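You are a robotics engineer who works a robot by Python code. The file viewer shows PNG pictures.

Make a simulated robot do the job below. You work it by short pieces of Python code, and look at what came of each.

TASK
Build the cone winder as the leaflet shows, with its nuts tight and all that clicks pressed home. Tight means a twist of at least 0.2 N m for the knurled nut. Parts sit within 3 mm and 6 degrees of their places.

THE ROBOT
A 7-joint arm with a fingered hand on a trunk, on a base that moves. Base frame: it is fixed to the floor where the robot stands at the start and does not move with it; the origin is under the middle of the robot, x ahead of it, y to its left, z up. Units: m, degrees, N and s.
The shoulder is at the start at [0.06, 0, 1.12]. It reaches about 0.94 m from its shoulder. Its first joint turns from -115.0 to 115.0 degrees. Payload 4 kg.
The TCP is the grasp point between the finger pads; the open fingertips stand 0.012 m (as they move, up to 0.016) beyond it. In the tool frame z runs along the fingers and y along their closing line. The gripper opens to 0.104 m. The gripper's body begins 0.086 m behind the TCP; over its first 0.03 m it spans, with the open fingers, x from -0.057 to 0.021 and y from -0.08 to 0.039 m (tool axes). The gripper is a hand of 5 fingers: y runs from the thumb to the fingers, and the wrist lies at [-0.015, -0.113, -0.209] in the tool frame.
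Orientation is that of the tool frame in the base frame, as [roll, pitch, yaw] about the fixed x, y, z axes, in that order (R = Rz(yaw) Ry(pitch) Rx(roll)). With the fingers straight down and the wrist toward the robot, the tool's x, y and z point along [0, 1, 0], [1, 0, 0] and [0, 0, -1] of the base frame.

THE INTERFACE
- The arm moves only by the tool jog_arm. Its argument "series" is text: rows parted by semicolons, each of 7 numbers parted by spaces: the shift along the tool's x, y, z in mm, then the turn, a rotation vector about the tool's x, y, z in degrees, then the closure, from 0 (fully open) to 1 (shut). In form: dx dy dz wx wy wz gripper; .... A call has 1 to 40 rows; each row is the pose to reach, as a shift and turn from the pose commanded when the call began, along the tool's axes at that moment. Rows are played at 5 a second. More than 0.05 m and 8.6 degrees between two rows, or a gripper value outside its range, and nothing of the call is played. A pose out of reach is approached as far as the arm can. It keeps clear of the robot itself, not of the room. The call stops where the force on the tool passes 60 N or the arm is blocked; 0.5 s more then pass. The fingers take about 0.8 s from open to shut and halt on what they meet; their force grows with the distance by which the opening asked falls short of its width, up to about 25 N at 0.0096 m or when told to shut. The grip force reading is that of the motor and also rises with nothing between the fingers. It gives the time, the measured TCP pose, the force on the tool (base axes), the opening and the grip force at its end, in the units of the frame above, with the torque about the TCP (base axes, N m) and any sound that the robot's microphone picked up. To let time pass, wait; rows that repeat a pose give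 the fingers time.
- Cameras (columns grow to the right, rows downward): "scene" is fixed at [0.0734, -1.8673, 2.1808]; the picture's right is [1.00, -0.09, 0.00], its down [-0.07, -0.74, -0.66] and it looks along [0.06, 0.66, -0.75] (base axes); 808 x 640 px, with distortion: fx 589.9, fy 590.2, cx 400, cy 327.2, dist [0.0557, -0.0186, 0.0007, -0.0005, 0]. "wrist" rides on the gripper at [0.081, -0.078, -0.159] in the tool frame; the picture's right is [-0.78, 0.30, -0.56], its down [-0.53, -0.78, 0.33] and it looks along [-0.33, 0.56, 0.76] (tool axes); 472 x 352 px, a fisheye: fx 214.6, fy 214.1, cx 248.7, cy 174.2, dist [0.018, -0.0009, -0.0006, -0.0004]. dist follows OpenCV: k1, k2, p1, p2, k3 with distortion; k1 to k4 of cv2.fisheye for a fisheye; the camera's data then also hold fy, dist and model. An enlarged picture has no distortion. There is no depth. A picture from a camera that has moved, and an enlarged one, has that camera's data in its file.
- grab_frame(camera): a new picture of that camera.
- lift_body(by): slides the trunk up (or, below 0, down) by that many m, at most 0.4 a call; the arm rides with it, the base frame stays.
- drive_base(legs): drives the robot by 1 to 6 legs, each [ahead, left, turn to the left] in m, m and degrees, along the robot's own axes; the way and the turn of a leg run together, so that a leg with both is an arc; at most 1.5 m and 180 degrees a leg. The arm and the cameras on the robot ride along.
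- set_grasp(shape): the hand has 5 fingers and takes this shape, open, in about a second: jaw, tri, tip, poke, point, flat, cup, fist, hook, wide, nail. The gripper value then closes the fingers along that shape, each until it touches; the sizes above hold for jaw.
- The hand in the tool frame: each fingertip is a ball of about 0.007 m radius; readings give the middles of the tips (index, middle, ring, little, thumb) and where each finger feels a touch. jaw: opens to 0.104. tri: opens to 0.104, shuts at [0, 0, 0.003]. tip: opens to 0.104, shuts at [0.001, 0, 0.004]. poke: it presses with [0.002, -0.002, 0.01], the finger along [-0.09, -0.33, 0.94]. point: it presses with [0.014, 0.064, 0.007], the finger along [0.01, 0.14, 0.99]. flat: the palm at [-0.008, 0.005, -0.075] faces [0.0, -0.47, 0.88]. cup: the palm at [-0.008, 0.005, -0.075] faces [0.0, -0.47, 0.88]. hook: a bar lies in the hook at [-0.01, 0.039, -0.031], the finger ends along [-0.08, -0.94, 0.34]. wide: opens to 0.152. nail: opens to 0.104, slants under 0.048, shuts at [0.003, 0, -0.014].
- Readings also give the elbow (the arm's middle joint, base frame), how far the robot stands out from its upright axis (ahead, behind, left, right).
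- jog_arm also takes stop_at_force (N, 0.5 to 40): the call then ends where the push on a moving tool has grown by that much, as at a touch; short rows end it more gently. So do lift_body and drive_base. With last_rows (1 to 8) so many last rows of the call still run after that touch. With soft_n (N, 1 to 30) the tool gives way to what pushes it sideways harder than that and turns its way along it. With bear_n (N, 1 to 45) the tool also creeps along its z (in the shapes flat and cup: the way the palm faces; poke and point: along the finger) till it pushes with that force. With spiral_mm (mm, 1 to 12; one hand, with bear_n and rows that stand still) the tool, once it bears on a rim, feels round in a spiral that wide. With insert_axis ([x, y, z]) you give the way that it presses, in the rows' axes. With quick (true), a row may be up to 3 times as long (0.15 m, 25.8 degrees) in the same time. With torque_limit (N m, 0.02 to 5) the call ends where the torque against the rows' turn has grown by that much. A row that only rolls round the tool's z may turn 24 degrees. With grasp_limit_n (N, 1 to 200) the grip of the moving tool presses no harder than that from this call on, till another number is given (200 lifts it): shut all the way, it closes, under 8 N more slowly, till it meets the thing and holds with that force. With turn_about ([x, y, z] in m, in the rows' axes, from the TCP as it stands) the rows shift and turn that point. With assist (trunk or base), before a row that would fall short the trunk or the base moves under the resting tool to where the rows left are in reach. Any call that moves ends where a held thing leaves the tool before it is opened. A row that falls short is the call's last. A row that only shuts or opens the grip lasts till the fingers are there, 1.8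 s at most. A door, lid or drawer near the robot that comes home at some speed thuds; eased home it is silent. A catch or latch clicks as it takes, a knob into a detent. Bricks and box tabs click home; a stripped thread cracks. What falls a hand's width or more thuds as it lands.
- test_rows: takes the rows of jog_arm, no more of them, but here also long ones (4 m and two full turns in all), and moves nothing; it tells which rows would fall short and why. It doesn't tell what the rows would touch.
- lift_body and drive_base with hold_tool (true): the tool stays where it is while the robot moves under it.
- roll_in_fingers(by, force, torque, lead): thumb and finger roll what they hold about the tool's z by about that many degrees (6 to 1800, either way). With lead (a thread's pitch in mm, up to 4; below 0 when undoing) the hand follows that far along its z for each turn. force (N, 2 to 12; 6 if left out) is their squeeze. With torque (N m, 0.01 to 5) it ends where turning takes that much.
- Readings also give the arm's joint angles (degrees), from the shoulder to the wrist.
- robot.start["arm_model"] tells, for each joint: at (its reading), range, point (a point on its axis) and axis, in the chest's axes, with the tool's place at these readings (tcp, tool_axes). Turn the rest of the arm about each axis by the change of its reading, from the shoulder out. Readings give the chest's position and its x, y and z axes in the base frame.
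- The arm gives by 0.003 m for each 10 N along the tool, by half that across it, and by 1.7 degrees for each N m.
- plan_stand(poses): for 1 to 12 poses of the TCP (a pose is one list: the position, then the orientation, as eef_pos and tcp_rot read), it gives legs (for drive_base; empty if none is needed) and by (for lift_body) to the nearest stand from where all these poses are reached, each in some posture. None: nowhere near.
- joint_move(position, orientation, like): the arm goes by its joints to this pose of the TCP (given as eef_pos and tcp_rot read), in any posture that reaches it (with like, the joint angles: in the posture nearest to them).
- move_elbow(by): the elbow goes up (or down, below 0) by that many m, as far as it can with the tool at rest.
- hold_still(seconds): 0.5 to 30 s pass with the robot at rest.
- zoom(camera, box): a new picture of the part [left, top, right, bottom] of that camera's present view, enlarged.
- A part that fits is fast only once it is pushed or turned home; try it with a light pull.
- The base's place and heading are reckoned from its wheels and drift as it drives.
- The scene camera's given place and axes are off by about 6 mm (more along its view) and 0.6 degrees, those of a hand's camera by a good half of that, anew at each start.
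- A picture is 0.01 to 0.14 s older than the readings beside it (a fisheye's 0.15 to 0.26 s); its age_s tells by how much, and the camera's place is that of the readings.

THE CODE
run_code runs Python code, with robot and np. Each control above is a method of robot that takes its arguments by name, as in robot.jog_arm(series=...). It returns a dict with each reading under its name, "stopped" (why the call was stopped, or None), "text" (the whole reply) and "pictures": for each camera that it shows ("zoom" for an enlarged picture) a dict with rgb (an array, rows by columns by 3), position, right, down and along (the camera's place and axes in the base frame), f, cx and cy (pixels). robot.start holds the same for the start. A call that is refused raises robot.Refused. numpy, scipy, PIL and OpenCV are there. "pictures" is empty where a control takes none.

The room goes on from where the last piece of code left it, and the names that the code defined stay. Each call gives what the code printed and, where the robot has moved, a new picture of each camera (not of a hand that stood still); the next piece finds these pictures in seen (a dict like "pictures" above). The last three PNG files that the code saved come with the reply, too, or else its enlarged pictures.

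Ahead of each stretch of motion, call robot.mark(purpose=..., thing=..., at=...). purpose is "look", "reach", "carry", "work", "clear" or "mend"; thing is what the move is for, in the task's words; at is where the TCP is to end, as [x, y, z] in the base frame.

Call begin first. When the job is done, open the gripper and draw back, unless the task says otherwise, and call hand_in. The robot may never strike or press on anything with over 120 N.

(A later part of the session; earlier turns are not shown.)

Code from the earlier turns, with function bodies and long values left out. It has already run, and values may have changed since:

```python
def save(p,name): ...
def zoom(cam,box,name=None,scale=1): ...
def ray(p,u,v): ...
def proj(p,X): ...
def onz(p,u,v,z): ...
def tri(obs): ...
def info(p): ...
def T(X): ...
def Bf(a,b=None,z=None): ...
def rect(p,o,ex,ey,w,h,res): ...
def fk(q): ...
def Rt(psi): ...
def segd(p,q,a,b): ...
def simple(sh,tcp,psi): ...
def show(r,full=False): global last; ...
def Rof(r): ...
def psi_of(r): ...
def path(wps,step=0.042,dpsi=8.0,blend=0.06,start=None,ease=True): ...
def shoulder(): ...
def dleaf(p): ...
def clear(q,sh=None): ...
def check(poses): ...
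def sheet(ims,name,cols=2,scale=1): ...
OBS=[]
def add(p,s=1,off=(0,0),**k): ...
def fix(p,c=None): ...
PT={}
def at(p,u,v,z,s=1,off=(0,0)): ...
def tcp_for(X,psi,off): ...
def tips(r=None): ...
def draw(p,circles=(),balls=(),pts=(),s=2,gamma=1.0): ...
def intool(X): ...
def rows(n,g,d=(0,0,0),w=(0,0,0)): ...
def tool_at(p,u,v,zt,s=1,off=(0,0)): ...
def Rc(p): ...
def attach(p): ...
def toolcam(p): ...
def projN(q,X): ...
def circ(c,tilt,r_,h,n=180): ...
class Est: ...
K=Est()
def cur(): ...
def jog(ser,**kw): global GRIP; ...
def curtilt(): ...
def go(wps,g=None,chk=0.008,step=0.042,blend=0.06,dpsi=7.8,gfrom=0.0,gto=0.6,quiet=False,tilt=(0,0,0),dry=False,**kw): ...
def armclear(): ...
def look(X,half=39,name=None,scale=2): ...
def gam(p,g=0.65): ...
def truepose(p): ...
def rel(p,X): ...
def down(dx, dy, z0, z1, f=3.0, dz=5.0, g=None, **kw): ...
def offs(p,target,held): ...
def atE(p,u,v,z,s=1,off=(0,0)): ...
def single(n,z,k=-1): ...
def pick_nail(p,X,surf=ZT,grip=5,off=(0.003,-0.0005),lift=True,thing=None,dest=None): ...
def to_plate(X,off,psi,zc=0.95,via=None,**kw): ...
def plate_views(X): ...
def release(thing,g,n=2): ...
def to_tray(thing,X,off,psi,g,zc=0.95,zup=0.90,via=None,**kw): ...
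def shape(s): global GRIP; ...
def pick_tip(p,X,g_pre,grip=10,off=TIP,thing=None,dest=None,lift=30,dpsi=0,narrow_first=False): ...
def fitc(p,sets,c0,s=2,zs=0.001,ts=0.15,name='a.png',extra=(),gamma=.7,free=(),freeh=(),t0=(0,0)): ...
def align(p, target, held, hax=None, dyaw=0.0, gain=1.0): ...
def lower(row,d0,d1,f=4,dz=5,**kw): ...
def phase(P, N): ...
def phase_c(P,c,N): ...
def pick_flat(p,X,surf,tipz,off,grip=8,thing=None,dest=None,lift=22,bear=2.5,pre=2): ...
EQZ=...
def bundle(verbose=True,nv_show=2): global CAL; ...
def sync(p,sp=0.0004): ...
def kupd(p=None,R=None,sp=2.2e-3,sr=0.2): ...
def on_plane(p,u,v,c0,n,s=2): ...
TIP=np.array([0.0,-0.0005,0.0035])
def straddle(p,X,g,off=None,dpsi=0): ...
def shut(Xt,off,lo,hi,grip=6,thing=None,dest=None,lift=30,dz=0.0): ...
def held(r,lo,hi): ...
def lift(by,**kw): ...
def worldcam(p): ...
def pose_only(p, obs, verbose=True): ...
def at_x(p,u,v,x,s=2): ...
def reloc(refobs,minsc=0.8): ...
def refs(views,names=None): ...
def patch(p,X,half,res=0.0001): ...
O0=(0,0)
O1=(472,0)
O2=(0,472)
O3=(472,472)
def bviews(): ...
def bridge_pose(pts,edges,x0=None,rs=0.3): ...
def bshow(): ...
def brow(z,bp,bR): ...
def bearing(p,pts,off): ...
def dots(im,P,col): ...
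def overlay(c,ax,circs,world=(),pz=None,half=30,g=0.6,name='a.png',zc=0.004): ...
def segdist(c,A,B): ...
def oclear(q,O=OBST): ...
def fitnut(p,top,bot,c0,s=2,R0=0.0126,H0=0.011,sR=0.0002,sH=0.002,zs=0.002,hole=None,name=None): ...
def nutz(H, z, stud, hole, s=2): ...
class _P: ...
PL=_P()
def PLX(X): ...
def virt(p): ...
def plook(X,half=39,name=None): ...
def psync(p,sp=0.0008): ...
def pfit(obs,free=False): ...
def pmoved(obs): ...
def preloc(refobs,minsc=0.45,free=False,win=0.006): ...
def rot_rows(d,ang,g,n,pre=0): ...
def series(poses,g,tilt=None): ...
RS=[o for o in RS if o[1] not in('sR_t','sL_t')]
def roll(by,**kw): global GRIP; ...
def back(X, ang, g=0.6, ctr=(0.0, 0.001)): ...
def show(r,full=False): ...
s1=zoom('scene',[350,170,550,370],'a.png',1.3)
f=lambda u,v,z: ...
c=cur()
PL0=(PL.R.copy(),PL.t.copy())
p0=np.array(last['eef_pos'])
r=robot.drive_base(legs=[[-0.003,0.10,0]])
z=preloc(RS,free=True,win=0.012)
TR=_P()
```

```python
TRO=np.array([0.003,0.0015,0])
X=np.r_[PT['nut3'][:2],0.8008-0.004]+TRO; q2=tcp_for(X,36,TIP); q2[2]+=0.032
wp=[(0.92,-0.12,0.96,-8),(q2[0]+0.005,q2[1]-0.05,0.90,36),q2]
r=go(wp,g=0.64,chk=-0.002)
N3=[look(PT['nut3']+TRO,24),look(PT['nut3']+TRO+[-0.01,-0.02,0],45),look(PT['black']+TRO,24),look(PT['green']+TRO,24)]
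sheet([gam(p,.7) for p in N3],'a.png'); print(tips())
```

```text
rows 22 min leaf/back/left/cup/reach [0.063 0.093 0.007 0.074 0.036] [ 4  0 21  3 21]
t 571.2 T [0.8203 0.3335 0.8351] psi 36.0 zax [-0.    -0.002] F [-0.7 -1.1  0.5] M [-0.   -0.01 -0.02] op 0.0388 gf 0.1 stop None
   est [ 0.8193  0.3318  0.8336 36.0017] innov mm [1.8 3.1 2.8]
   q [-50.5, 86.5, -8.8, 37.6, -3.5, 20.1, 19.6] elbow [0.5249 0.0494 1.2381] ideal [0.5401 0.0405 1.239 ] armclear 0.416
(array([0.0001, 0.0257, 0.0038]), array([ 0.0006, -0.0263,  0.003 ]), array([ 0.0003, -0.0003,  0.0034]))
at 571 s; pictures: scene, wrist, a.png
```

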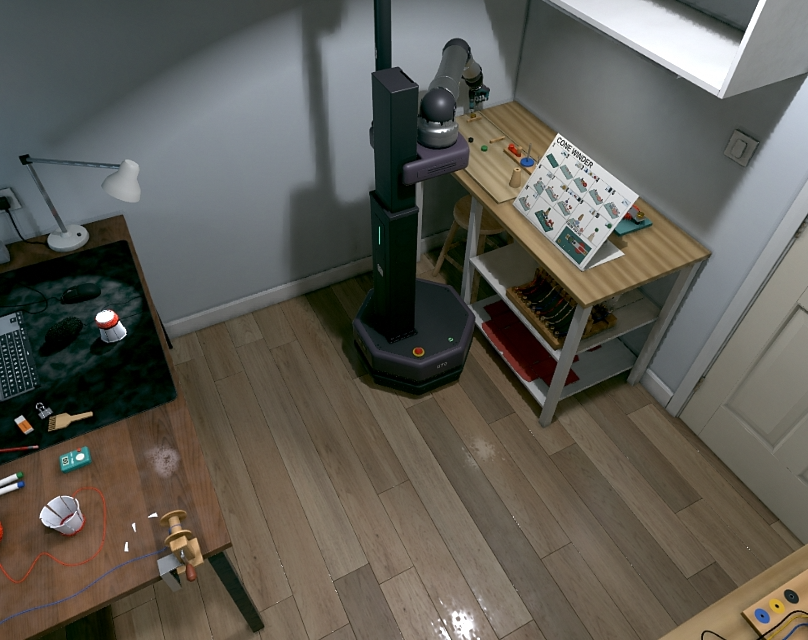

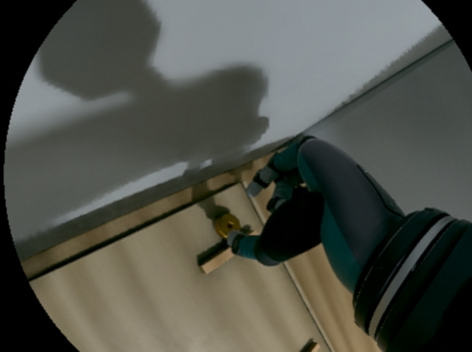

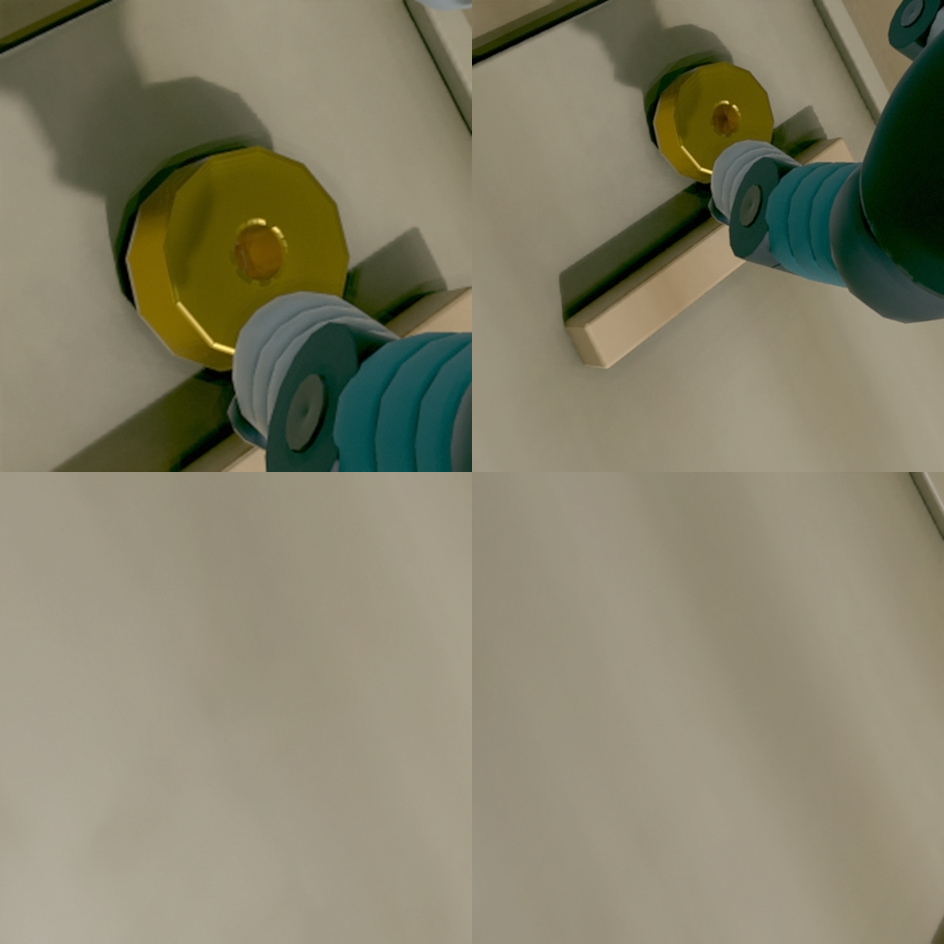

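```python
X0=K.R.T@(Bf(PT['nut3']+TRO)-K.p); print(X0*1000)
n_,a_=fitnut(N3[0],{0:(258,146),1:(304,165),2:(338,208),3:(350,262),7:(213,346),8:(178,303),9:(163,247),10:(175,193),11:(210,156)},{10:(140,207),9:(126,259),8:(138,314),7:(173,357),11:(175,171)},X0,s=1,hole=(259,252),R0=0.01286,sR=0.00005,H0=0.010,sH=0.0002,zs=0.002)
zt=n_[2]+0.0143
b0=tool_at(N3[1],565,321,zt,1,O1); print('bar foot',b0*1000)
for h in (0.010,0.012,0.014): print(h,np.round(tool_at(N3[1],584,326,zt-h,1,O1)*1000,1),np.round(tool_at(N3[1],838,139,zt-h,1,O1)*1000,1),np.round(tool_at(N3[1],606,368,zt-h,1,O1)*1000,1))
```

```text
[-0.9122 -2.8101 32.8436]
nut top mm [-2.11 -8.35 29.75] axis [-0.004 -0.018  1.   ] R,H [12.88  9.93] phase 6.8 rms 1.20
bar foot [  8.8993 -56.475   44.0519]
0.01 [  8.5 -57.1  34.1] [-34.1   2.8  34.1] [  0.9 -62.2  34.1]
0.012 [  9.2 -57.3  32.1] [-32.9   2.   32.1] [  1.7 -62.4  32.1]
0.014 [ 10.  -57.6  30.1] [-31.7   1.1  30.1] [  2.6 -62.6  30.1]
at 571 s; pictures: none, as the robot has not moved
```

```python
r=jog('-0.8 -3 3 0 0 3.5 0.67; -1.8 -7 9 0 0 8 0.67; -2.2 -8 13 0 0 10 0.67')
H=overlay((0,-0.0003,n_[2]-0.013),(0,0,1),[(0.0129,0),(0.0129,0.010),(0.0033,0)],half=26); print(tips())
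```

```text
t 572.4 T [0.8143 0.3248 0.8216] psi 25.9 zax [-0.005 -0.002] F [ 0.6  0.2 -0.3] M [ 0.02 -0.03  0.  ] op 0.0321 gf 0.0 stop None
   est [ 0.8145  0.3257  0.8209 26.1112] innov mm [-0.3 -1.3  0.9]
(array([0.0003, 0.0246, 0.004 ]), array([ 0.0003, -0.0246,  0.0032]), array([0.0003, 0.    , 0.0036]))
at 572 s; pictures: scene, wrist, a.png
```

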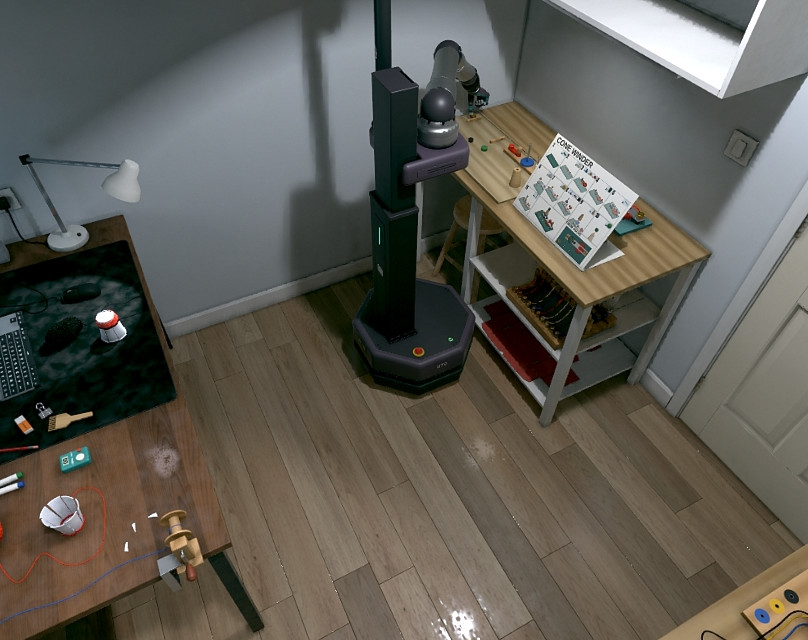

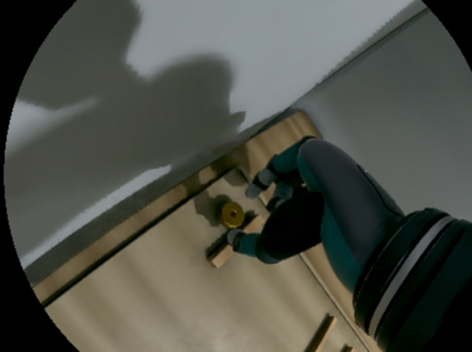

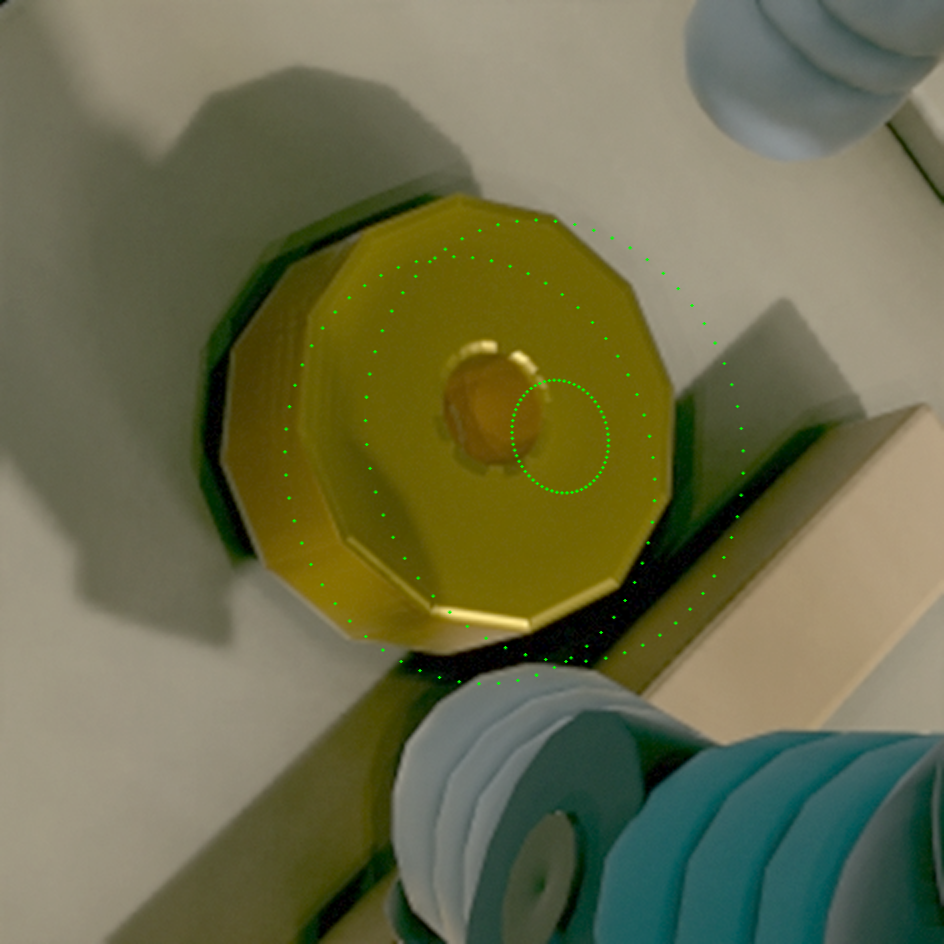

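```python
n_,a_=fitnut(H,{0:(459,194),1:(554,215),2:(631,285),3:(673,387),4:(670,494),5:(621,587),6:(529,630),7:(433,610),8:(349,539),9:(300,429),10:(308,317),11:(362,232)},{10:(231,352),9:(222,461),8:(263,565),7:(348,638),6:(439,657),11:(288,266)},np.array([0.004,0,0.0170]),hole=(491,409),R0=0.01286,sR=0.00005,H0=0.010,sH=0.0002,zs=0.002)
dx,dy,dz=n_[0]*1000-0.2,n_[1]*1000+0.2,n_[2]*1000-0.3
r=jog('; '.join('%.2f %.2f %.2f 0 0 0 0.67'%(dx*l,dy*l,d) for l,d in ((0.7,1),(1,3),(1,8),(1,13),(1,dz-1),(1,dz))),stop_at_force=4); print(tips(),r.get('touch'))
H=overlay((0.0002,-0.0002,0.0),(0,0,1),[(0.0129,0),(0.0129,0.010),(0.0033,0)],half=26)
```

```text
nut top mm [ 3.9  -0.16 18.41] axis [ 0.001 -0.009  1.   ] R,H [12.85 10.05] phase 26.2 rms 1.15
t 574.1 T [0.8109 0.3284 0.8034] psi 26.0 zax [-0.005 -0.002] F [0.5 1.  0.4] M [ 0.02  0.01 -0.04] op 0.0325 gf 0.0 stop None
   est [ 0.8126  0.3288  0.8031 26.024 ] innov mm [-2.1 -0.5  0.4]
(array([0.0003, 0.0246, 0.004 ]), array([ 0.0003, -0.0246,  0.0032]), array([0.0003, 0.    , 0.0036])) [None, None, None, None, [-0.0059, -0.0323, 0.0047]]
at 574 s; pictures: scene, wrist, a.png
```

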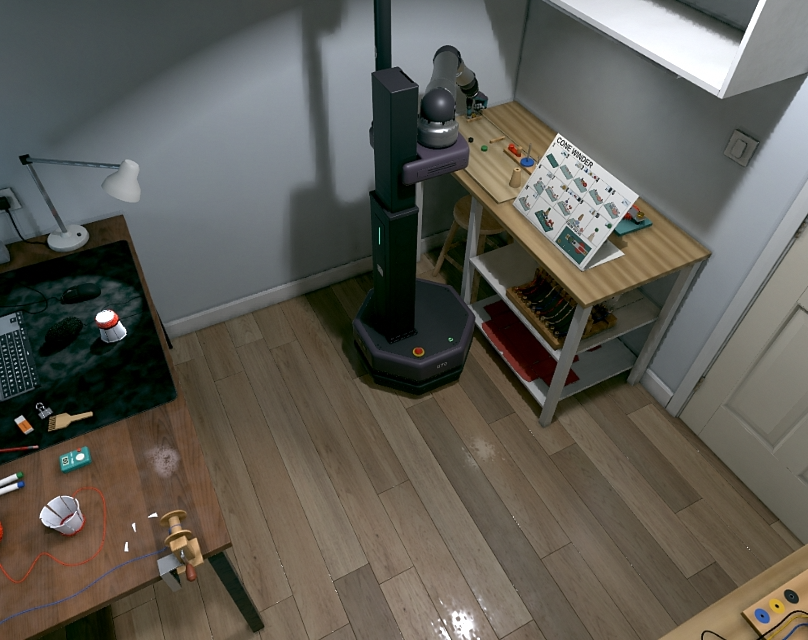

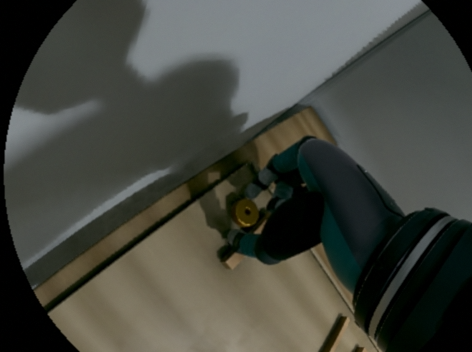

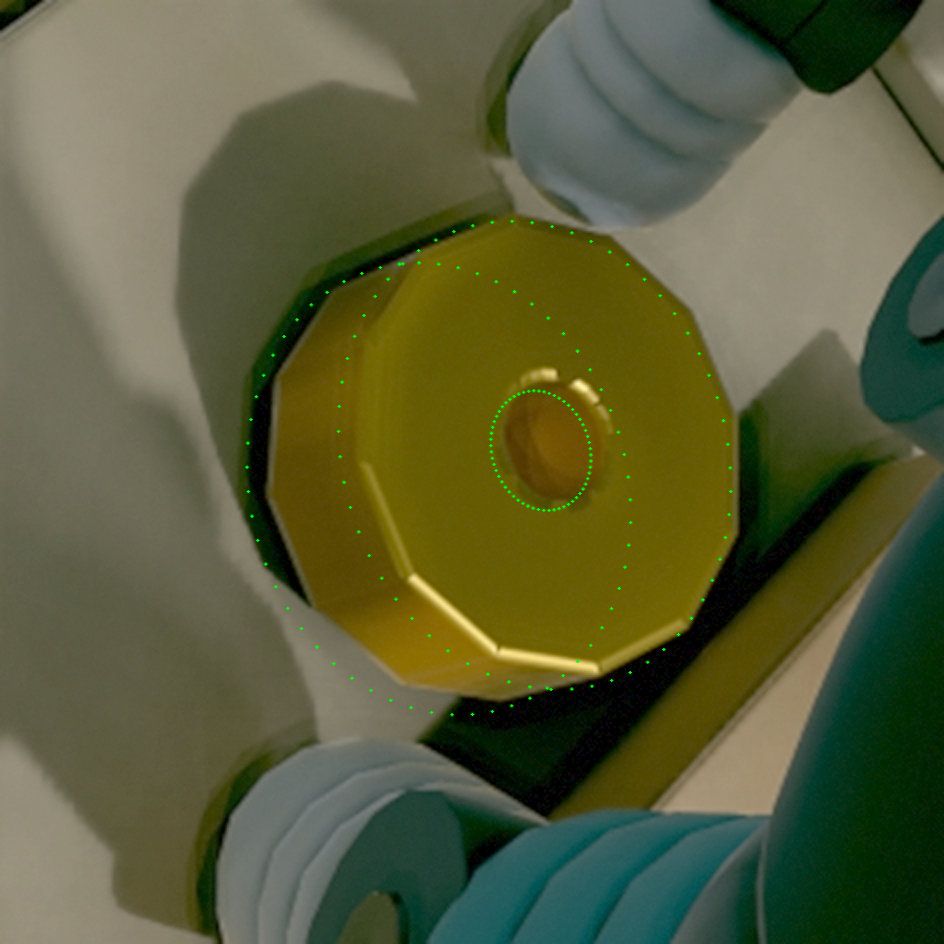

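```python
n_,a_=fitnut(H,{0:(516,214),1:(612,238),2:(692,312),3:(738,418),4:(738,530),5:(689,625),6:(598,671),7:(498,651),8:(410,577),9:(361,464),10:(364,348),11:(419,256)},{10:(277,380),9:(268,494),8:(315,607),7:(402,684),6:(498,702),11:(332,290)},np.array([0.0,0,0.001]),hole=(551,440),R0=0.01286,sR=0.00005,H0=0.010,sH=0.0002,zs=0.002)
```

```text
nut top mm [-1.22  1.57  1.45] axis [-0.009  0.004  1.   ] R,H [12.85 10.12] phase 26.0 rms 1.23
at 574 s; pictures: none, as the robot has not moved
```

```python
r=jog('-0.9 1.5 1.6 0 0 0 0.71; '+rows(2,1.0,(-0.9,1.5,1.6)),grasp_limit_n=6); print(tips(),r.get('touch'))
if held(r,0.02,0.03):
    robot.mark(purpose='carry',thing='knurled nut',at=Bf(PLX(PT['sL_t'])).tolist())
    r=jog('0 0 -4 0 0 0 1; 0 0 -12 0 0 0 1; 0 0 -20 0 0 0 1'); print(tips(),r.get('touch'))
H5=look(T(K.p+K.R@np.array([0.001,0,0.003])),26,'a.png')
```

```text
t 575.4 T [0.8129 0.3268 0.8013] psi 26.0 zax [-0.005 -0.002] F [-0.7 -0.6 -0.1] M [0.01 0.02 0.  ] op 0.0223 gf 6.1 stop None
   est [ 0.8141  0.3284  0.8013 26.0477] innov mm [-1.4 -1.8 -0. ]
(array([-0.0002,  0.0176,  0.0042]), array([ 0.0003, -0.0181,  0.0029]), array([ 0.    , -0.0003,  0.0035])) [[0.0009, 0.0135, 0.0041], None, None, None, [-0.0015, -0.0135, 0.0034]]
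t 576.5 T [0.8137 0.3267 0.8217] psi 26.0 zax [-0.005 -0.002] F [-0.9  0.1 -0.2] M [-0.02  0.01  0.01] op 0.022 gf 6.3 stop None
   est [ 0.8141  0.3282  0.8214 26.0409] innov mm [-0.5 -1.7  0.4]
(array([0.0001, 0.0173, 0.0038]), array([ 0.0003, -0.0181,  0.0029]), array([ 0.0002, -0.0004,  0.0033])) [[0.0007, 0.0134, 0.004], None, None, None, [-0.0008, -0.0127, 0.0039]]
at 576 s; pictures: scene, wrist, a.png
```

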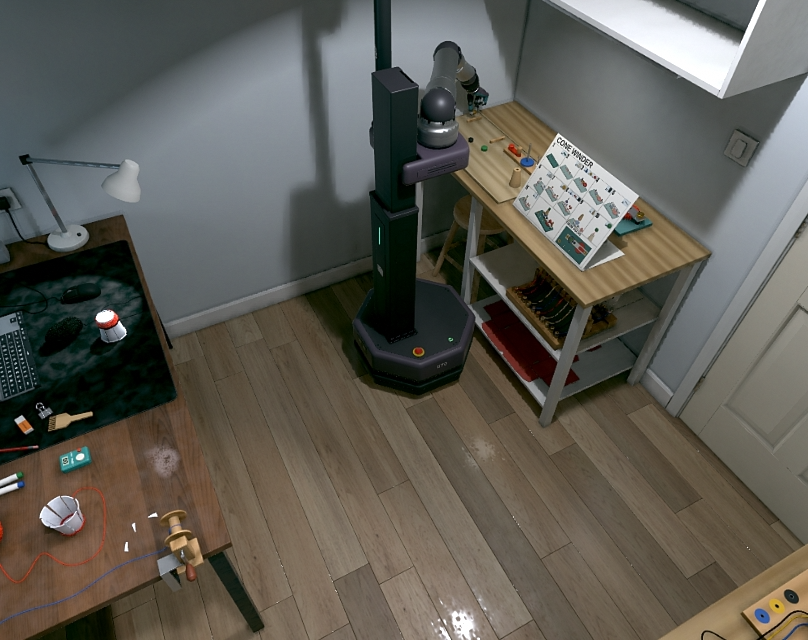

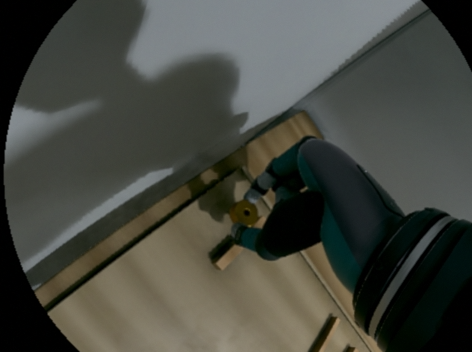

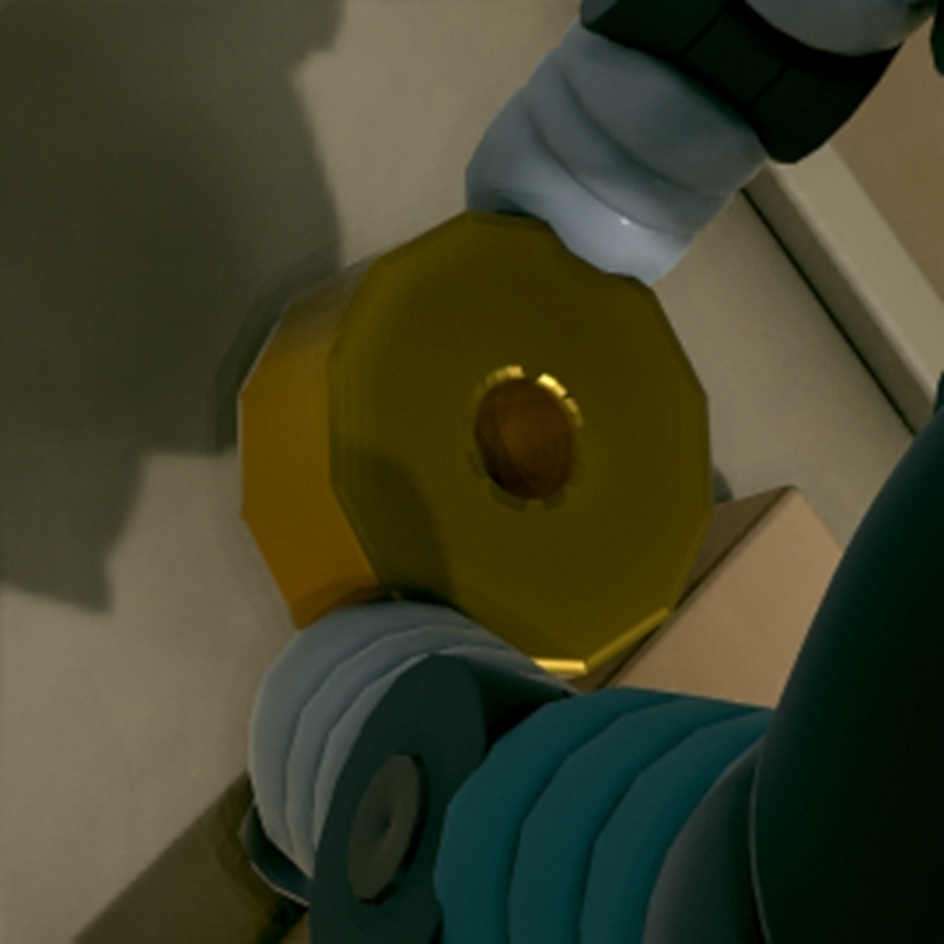

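```python
n3,an3=fitnut(H5,{0:(467,211),2:(655,290),3:(707,396),4:(711,513),5:(671,617),6:(587,674),9:(333,476),10:(332,358),11:(375,259)},{10:(240,397),9:(245,516),8:(298,627),11:(288,305)},np.array([0,0,0.0]),hole=(526,438),R0=0.01286,sR=0.00005,H0=0.010,sH=0.0002,zs=0.001)
OBS[:]=[(p,('nut3_old' if n=='nut3' else n),u,v) for p,n,u,v in OBS]; EQZ[4]=['nut1_old','nut2_old','nut3_old']
hb=n3+an3*0.014
c=cur(); q=tcp_for(PLX(PT['sL_t'])+[0,0,0.012],-30,hb)
wp=[(c[0]+0.005,c[1]-0.03,0.90,c[3]),(0.925,-0.10,0.96,-10),(q[0],q[1]+0.04,0.92,-30),q]
r=go(wp,chk=-0.01); print(tips(),r.get('touch'))
L1=[plook(PT['sL_t'],30),plook(PT['cBL'],24),plook(PT['cFL'],24),plook(PT['ten_t'],24),plook(PT['h1'],24),plook(PT['h2'],24),plook(PT['cBR'],24),plook(PT['blue_t']+[0,0,0.011],24)]
sheet([gam(p,.7) for p in L1[:4]],'a.png'); sheet([gam(p,.7) for p in L1[4:]],'b.png')
```

```text
nut top mm [ 0.02 -0.43 -0.16] axis [-0.009 -0.01   1.   ] R,H [12.87  9.9 ] phase 21.2 rms 1.13
rows 21 min leaf/back/left/cup/reach [ 0.041  0.064 -0.003  0.076  0.044] [20 19  0 14  0]
t 581.6 T [ 0.9605 -0.3929  0.8654] psi -30.1 zax [ 0.005 -0.005] F [-1.3 -0.2  0. ] M [-0.03  0.   -0.04] op 0.0221 gf 6.4 stop None
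   est [  0.9614  -0.3907   0.8646 -30.049 ] innov mm [-1.4 -3.7  1.3]
   q [3.8, 71.9, -16.5, 67.4, 2.1, 6.8, 23.9] elbow [ 0.6331 -0.241   1.3294] ideal [ 0.6261 -0.2941  1.3321] armclear 0.041
(array([0.0001, 0.0173, 0.0038]), array([ 0.0003, -0.0181,  0.0029]), array([ 0.0002, -0.0004,  0.0033])) [[0.0011, 0.0124, 0.0043], None, None, None, [-0.0011, -0.0114, 0.0025]]
at 582 s; pictures: scene, wrist, a.png, b.png
```

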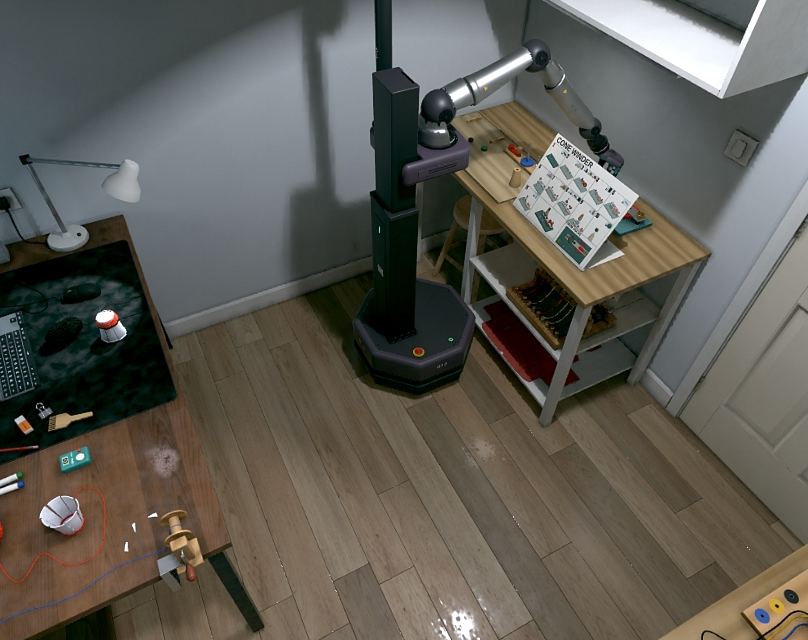

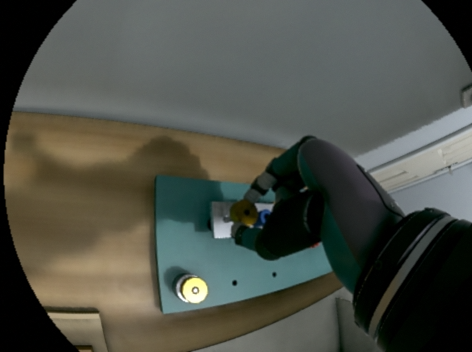

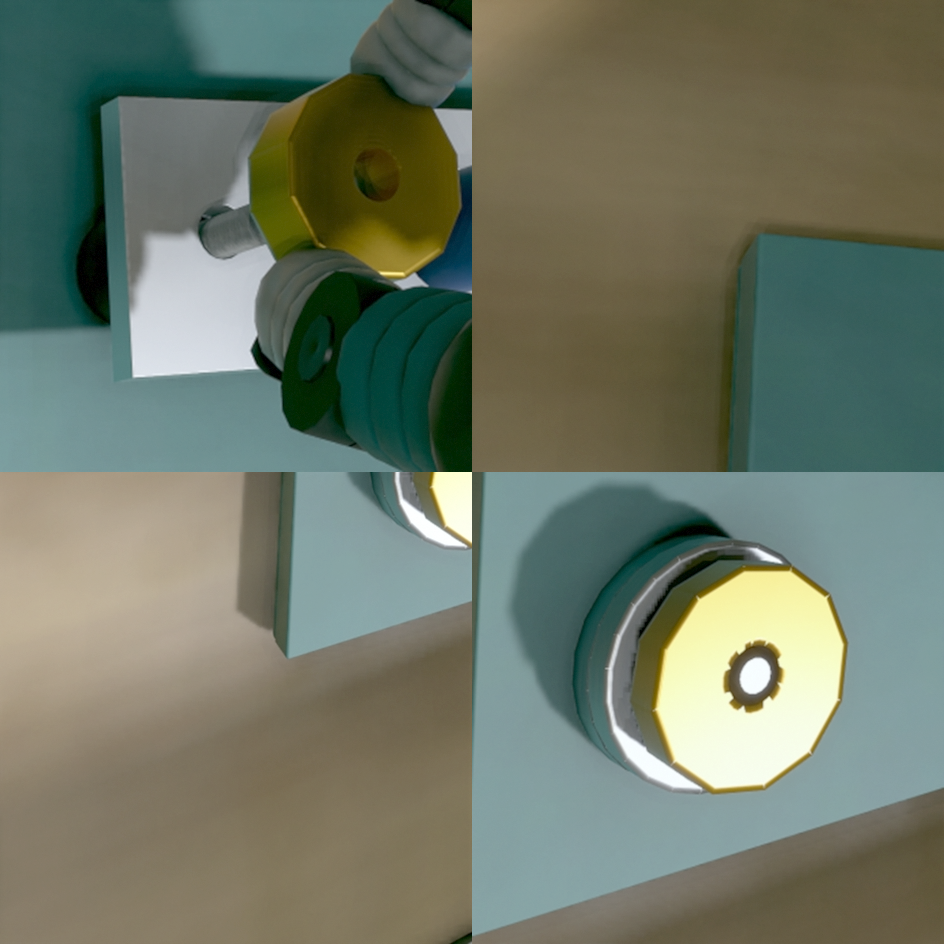

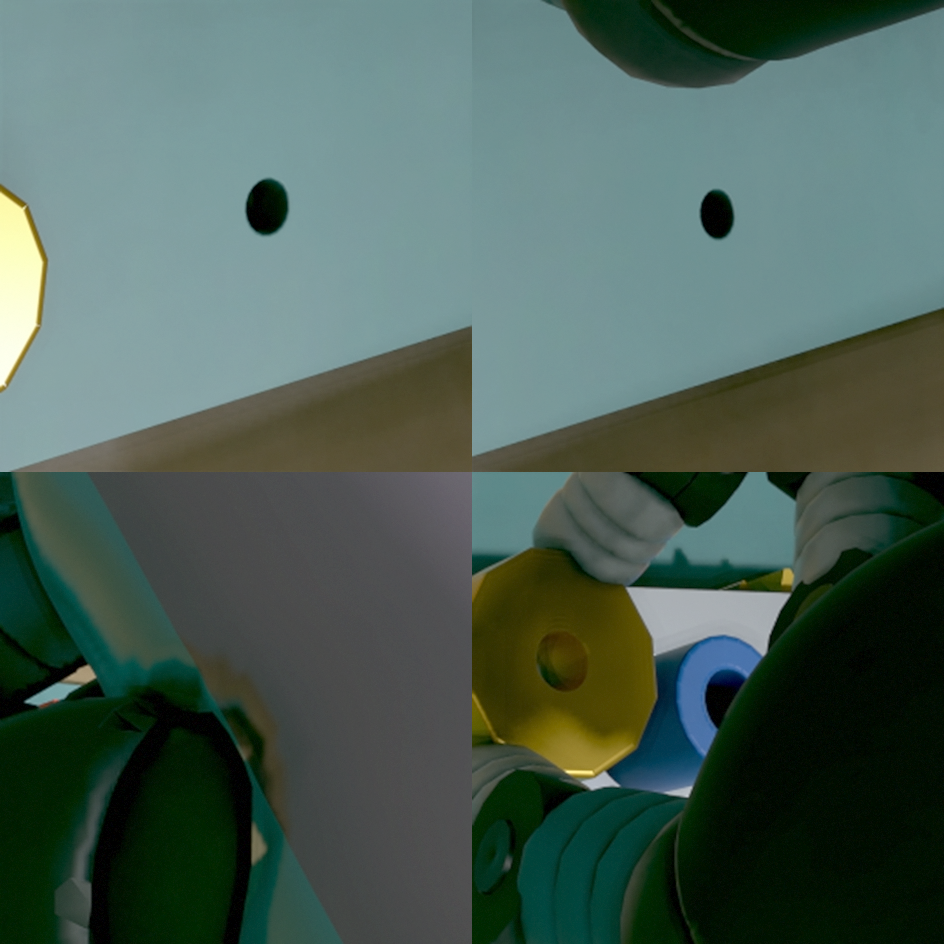

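```python
M=[(L1[1],'cBL',759,235,O1),(L1[2],'cFL',289,658,O2),(L1[3],'ten_t',755,676,O3),(L1[4],'h1',267,207,O0),(L1[5],'h2',717,214,O1)]
z=pmoved([(p['real'],n,u-o[0],v-o[1]) for p,n,u,v,o in M]); RL=z['obs']
print('stud top in tool',rel(z,PT['sL_t'])*1000,'held',hb*1000)
row=align(z,PT['sL_t'],hb)
r=jog(row(-8)+'; '+row(-4)+'; '+row(-3))
z=preloc(RL); X=rel(z,PT['sL_t']); print('stud top in tool',X*1000,'held',hb*1000)
if np.hypot(*(X-hb)[:2])<0.002:
    row=align(z,PT['sL_t'],hb)
    r=jog('; '.join(row(d) for d in (-1.2,1,3.5,6,8,10,11.5,13)),stop_at_force=5); print(tips(),r.get('touch'))
    z=preloc(RL); print('stud top in tool',rel(z,PT['sL_t'])*1000,'held',hb*1000,armclear())
H=overlay(n3,an3,[(0.0129,0),(0.0129,0.010),(0.0033,0)],[(PT['sL_t'],0.002)],z,zc=0.012)
```

```text
pose E mm [-0.3  1.7 -0.4] deg [-0.03  0.02 -0.03] {'cBL': 0.21, 'cFL': 0.31, 'ten_t': 0.11, 'h1': 0.14, 'h2': 0.15}
   plate moved mm [ 4.2 -0.9  0. ] deg -1.54
   pose E mm [ 0.   0.  -0.4] deg [-0.03  0.02  0.  ] {'cBL': 0.22, 'cFL': 0.31, 'ten_t': 0.11, 'h1': 0.14, 'h2': 0.15}
stud top in tool [ 0.6318 -1.6995 24.7292] held [-0.1038 -0.5785 13.8429]
gap 10.9 row at entry 0.74 -1.12 10.89 0.00 0.00 0.00 1.0000
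t 582.4 T [ 0.9598 -0.3897  0.8578] psi -30.1 zax [ 0.005 -0.005] F [-0.3  0.1 -1.1] M [0.   0.   0.02] op 0.0221 gf 5.9 stop None
   est [  0.9617  -0.3907   0.8554 -29.9411] innov mm [-2.3  1.2  2.7]
   pose E mm [ 0.1 -0.9  0.7] deg [-0.03  0.01  0.02] {'cBL': 0.23, 'cFL': 0.35, 'ten_t': 0.11, 'h1': 0.12, 'h2': 0.18}
stud top in tool [-0.7231 -0.0815 19.2719] held [-0.1038 -0.5785 13.8429]
gap 5.4 row at entry -0.62 0.50 5.43 0.00 0.00 0.00 1.0000
t 584.6 T [ 0.9605 -0.3891  0.8431] psi -30.2 zax [ 0.005 -0.005] F [-0.4 -1.7  1.4] M [0.   0.01 0.  ] op 0.022 gf 6.3 stop stopped in row 8: the force on the tool changed by as much as was asked; the commanded pose now lies on the row's line, as far along as the tool got
   EXTRA {'stopped in row 8': "the force on the tool changed by as much as was asked; the commanded pose now lies on the row's line, as far along as the tool got"}
   est [  0.9618  -0.3906   0.8431 -30.1097] innov mm [-1.5  1.8  4. ]
(array([0.0001, 0.0173, 0.0038]), array([ 0.0003, -0.0181,  0.0029]), array([ 0.0002, -0.0004,  0.0033])) [[0.0007, 0.0126, 0.0046], None, None, None, [-0.0008, -0.0118, 0.0027]]
   pose E mm [-0.1 -0.3 -1.6] deg [-0.02 -0.   -0.  ] {'cBL': 0.33, 'cFL': 0.28, 'ten_t': 0.1, 'h1': 0.18, 'h2': 0.17}
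stud top in tool [-0.7351 -0.0742  2.9369] held [-0.1038 -0.5785 13.8429] 0.025747752722113472
at 585 s; pictures: scene, wrist, a.png
```

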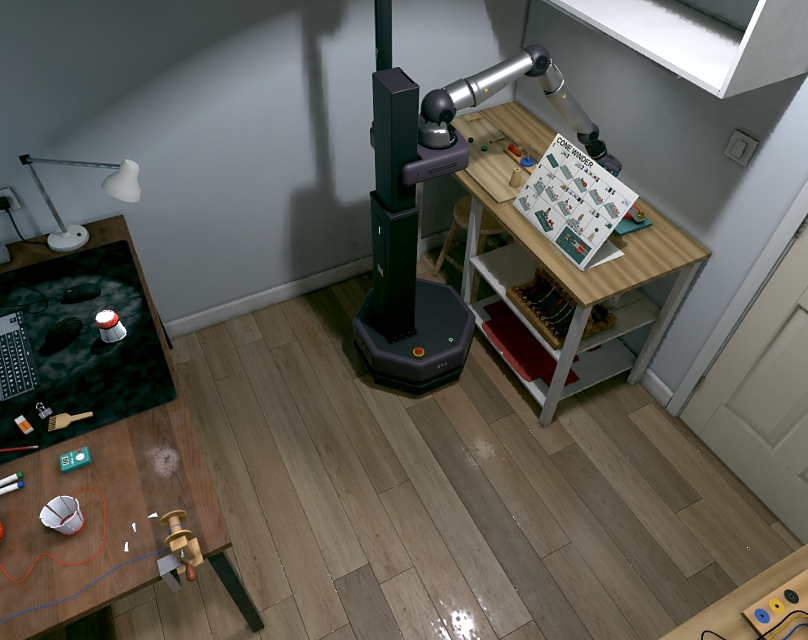

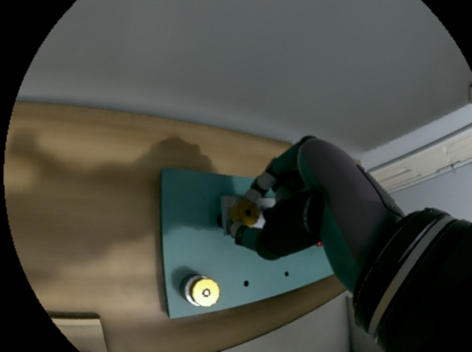

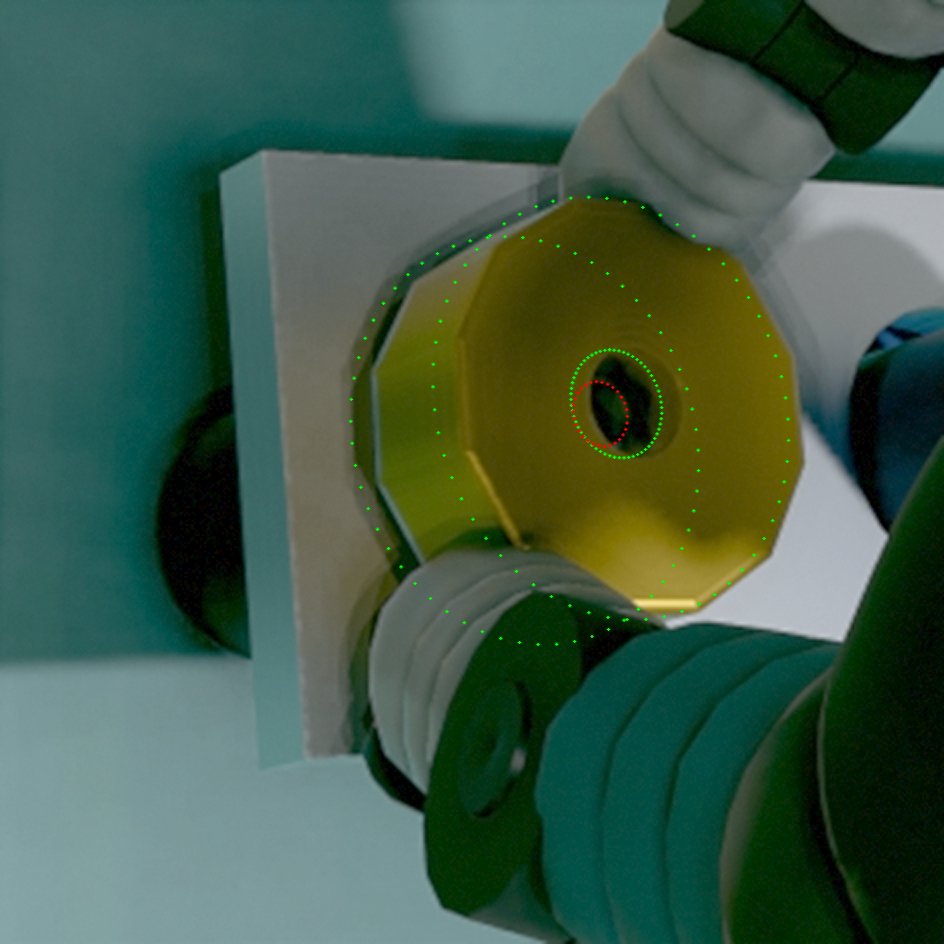

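```python
robot.mark(purpose='work',thing='knurled nut',at=Bf(cur()[:3]-[0,0,0.003]).tolist())
r=roll(1190,force=6,torque=0.07,lead=0.85)
z=preloc(RL,free=True); X=rel(z,PT['sL_t']); print('stud top in tool',X*1000)
H=overlay(X,(0,0,1),[(0.0129,0),(0.0129,0.010),(0.0033,0)],zc=0.006)
```

```text
t 643.9 T [ 0.9598 -0.3906  0.8403] psi -30.1 zax [ 0.005 -0.005] F [-0.2  0.6 -0.5] M [ 0.    0.01 -0.02] op 0.0312 gf 0.2 stop None
{'stopped': None, 'fingers rolled': 1188.0, 'strokes': 30} (array([0.005 , 0.0213, 0.0041]), array([-0.0057, -0.0218,  0.0031]), array([-0.0004, -0.0003,  0.0036]))
   pose E mm [ 0.1  0.2 -0.1] deg [-0.   -0.01  0.1 ] {'cBL': 0.26, 'cFL': 0.33, 'ten_t': 0.07, 'h1': 0.13, 'h2': 0.17}
   plate moved mm [ 4.  -1.1  0. ] deg -1.64
   pose E mm [ 0.   0.  -0.1] deg [-0.   -0.01  0.  ] {'cBL': 0.26, 'cFL': 0.33, 'ten_t': 0.07, 'h1': 0.13, 'h2': 0.17}
stud top in tool [-1.4125  0.7479 -0.1585]
at 644 s; pictures: scene, wrist, a.png
```

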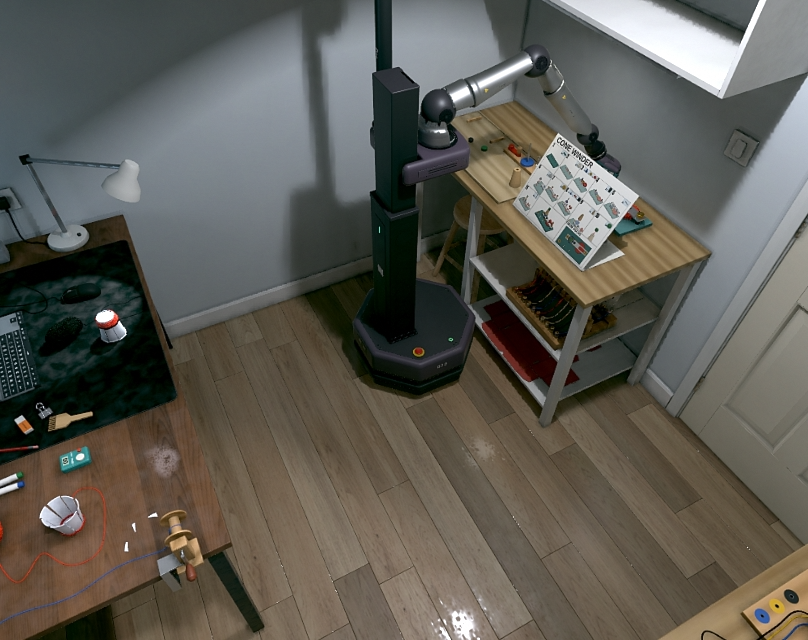

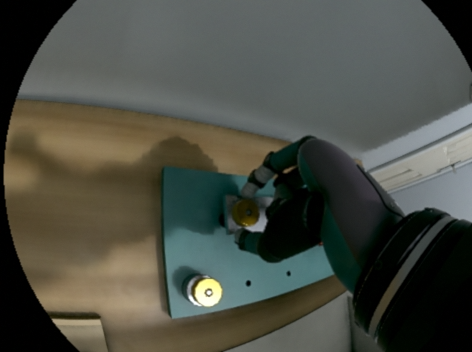

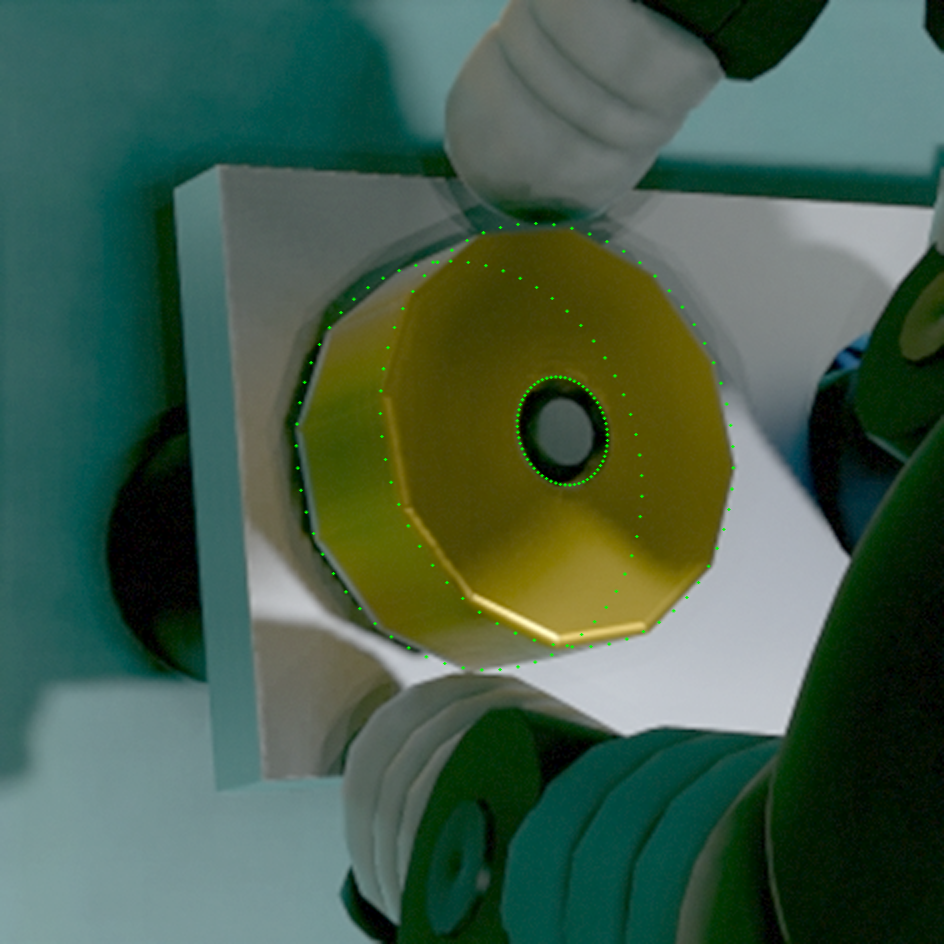

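```python
r=jog('-1 1 0.3 0 0 0 0.67',grasp_limit_n=200)
r=roll(240,force=9)
z=preloc(RL,free=True); X=rel(z,PT['sL_t']); print('stud top in tool',X*1000)
H=overlay(X,(0,0,1),[(0.0129,0),(0.0129,0.010),(0.0033,0)],zc=0.006)
```

```text
t 644.6 T [ 0.9609 -0.3914  0.84  ] psi -30.1 zax [ 0.005 -0.005] F [ 0.1 -0.9  0.1] M [-0.    0.02  0.  ] op 0.0354 gf 0.0 stop None
   est [  0.9618  -0.3909   0.838  -30.02  ] innov mm [-1.  -0.6  2.2]
t 666.0 T [ 0.9614 -0.3914  0.8398] psi -30.1 zax [ 0.005 -0.005] F [ 1.2  0.8 -0.9] M [-0.03  0.    0.01] op 0.0304 gf 0.1 stop None
{'stopped': None, 'fingers rolled': 242.0, 'strokes': 9} (array([0.0055, 0.0209, 0.0029]), array([-0.0061, -0.0199,  0.0032]), array([-0.0003,  0.0005,  0.003 ]))
   pose E mm [ 0.9  0.  -1.9] deg [ 0.   -0.01  0.04] {'cBL': 0.2, 'cFL': 0.32, 'ten_t': 0.04, 'h1': 0.21, 'h2': 0.11}
   plate moved mm [ 3.  -1.1  0. ] deg -1.68
   pose E mm [ 0.   0.  -1.9] deg [ 0.   -0.01  0.  ] {'cBL': 0.2, 'cFL': 0.32, 'ten_t': 0.04, 'h1': 0.21, 'h2': 0.11}
stud top in tool [-0.3985 -0.4926 -0.1341]
at 666 s; pictures: scene, wrist, a.png
```

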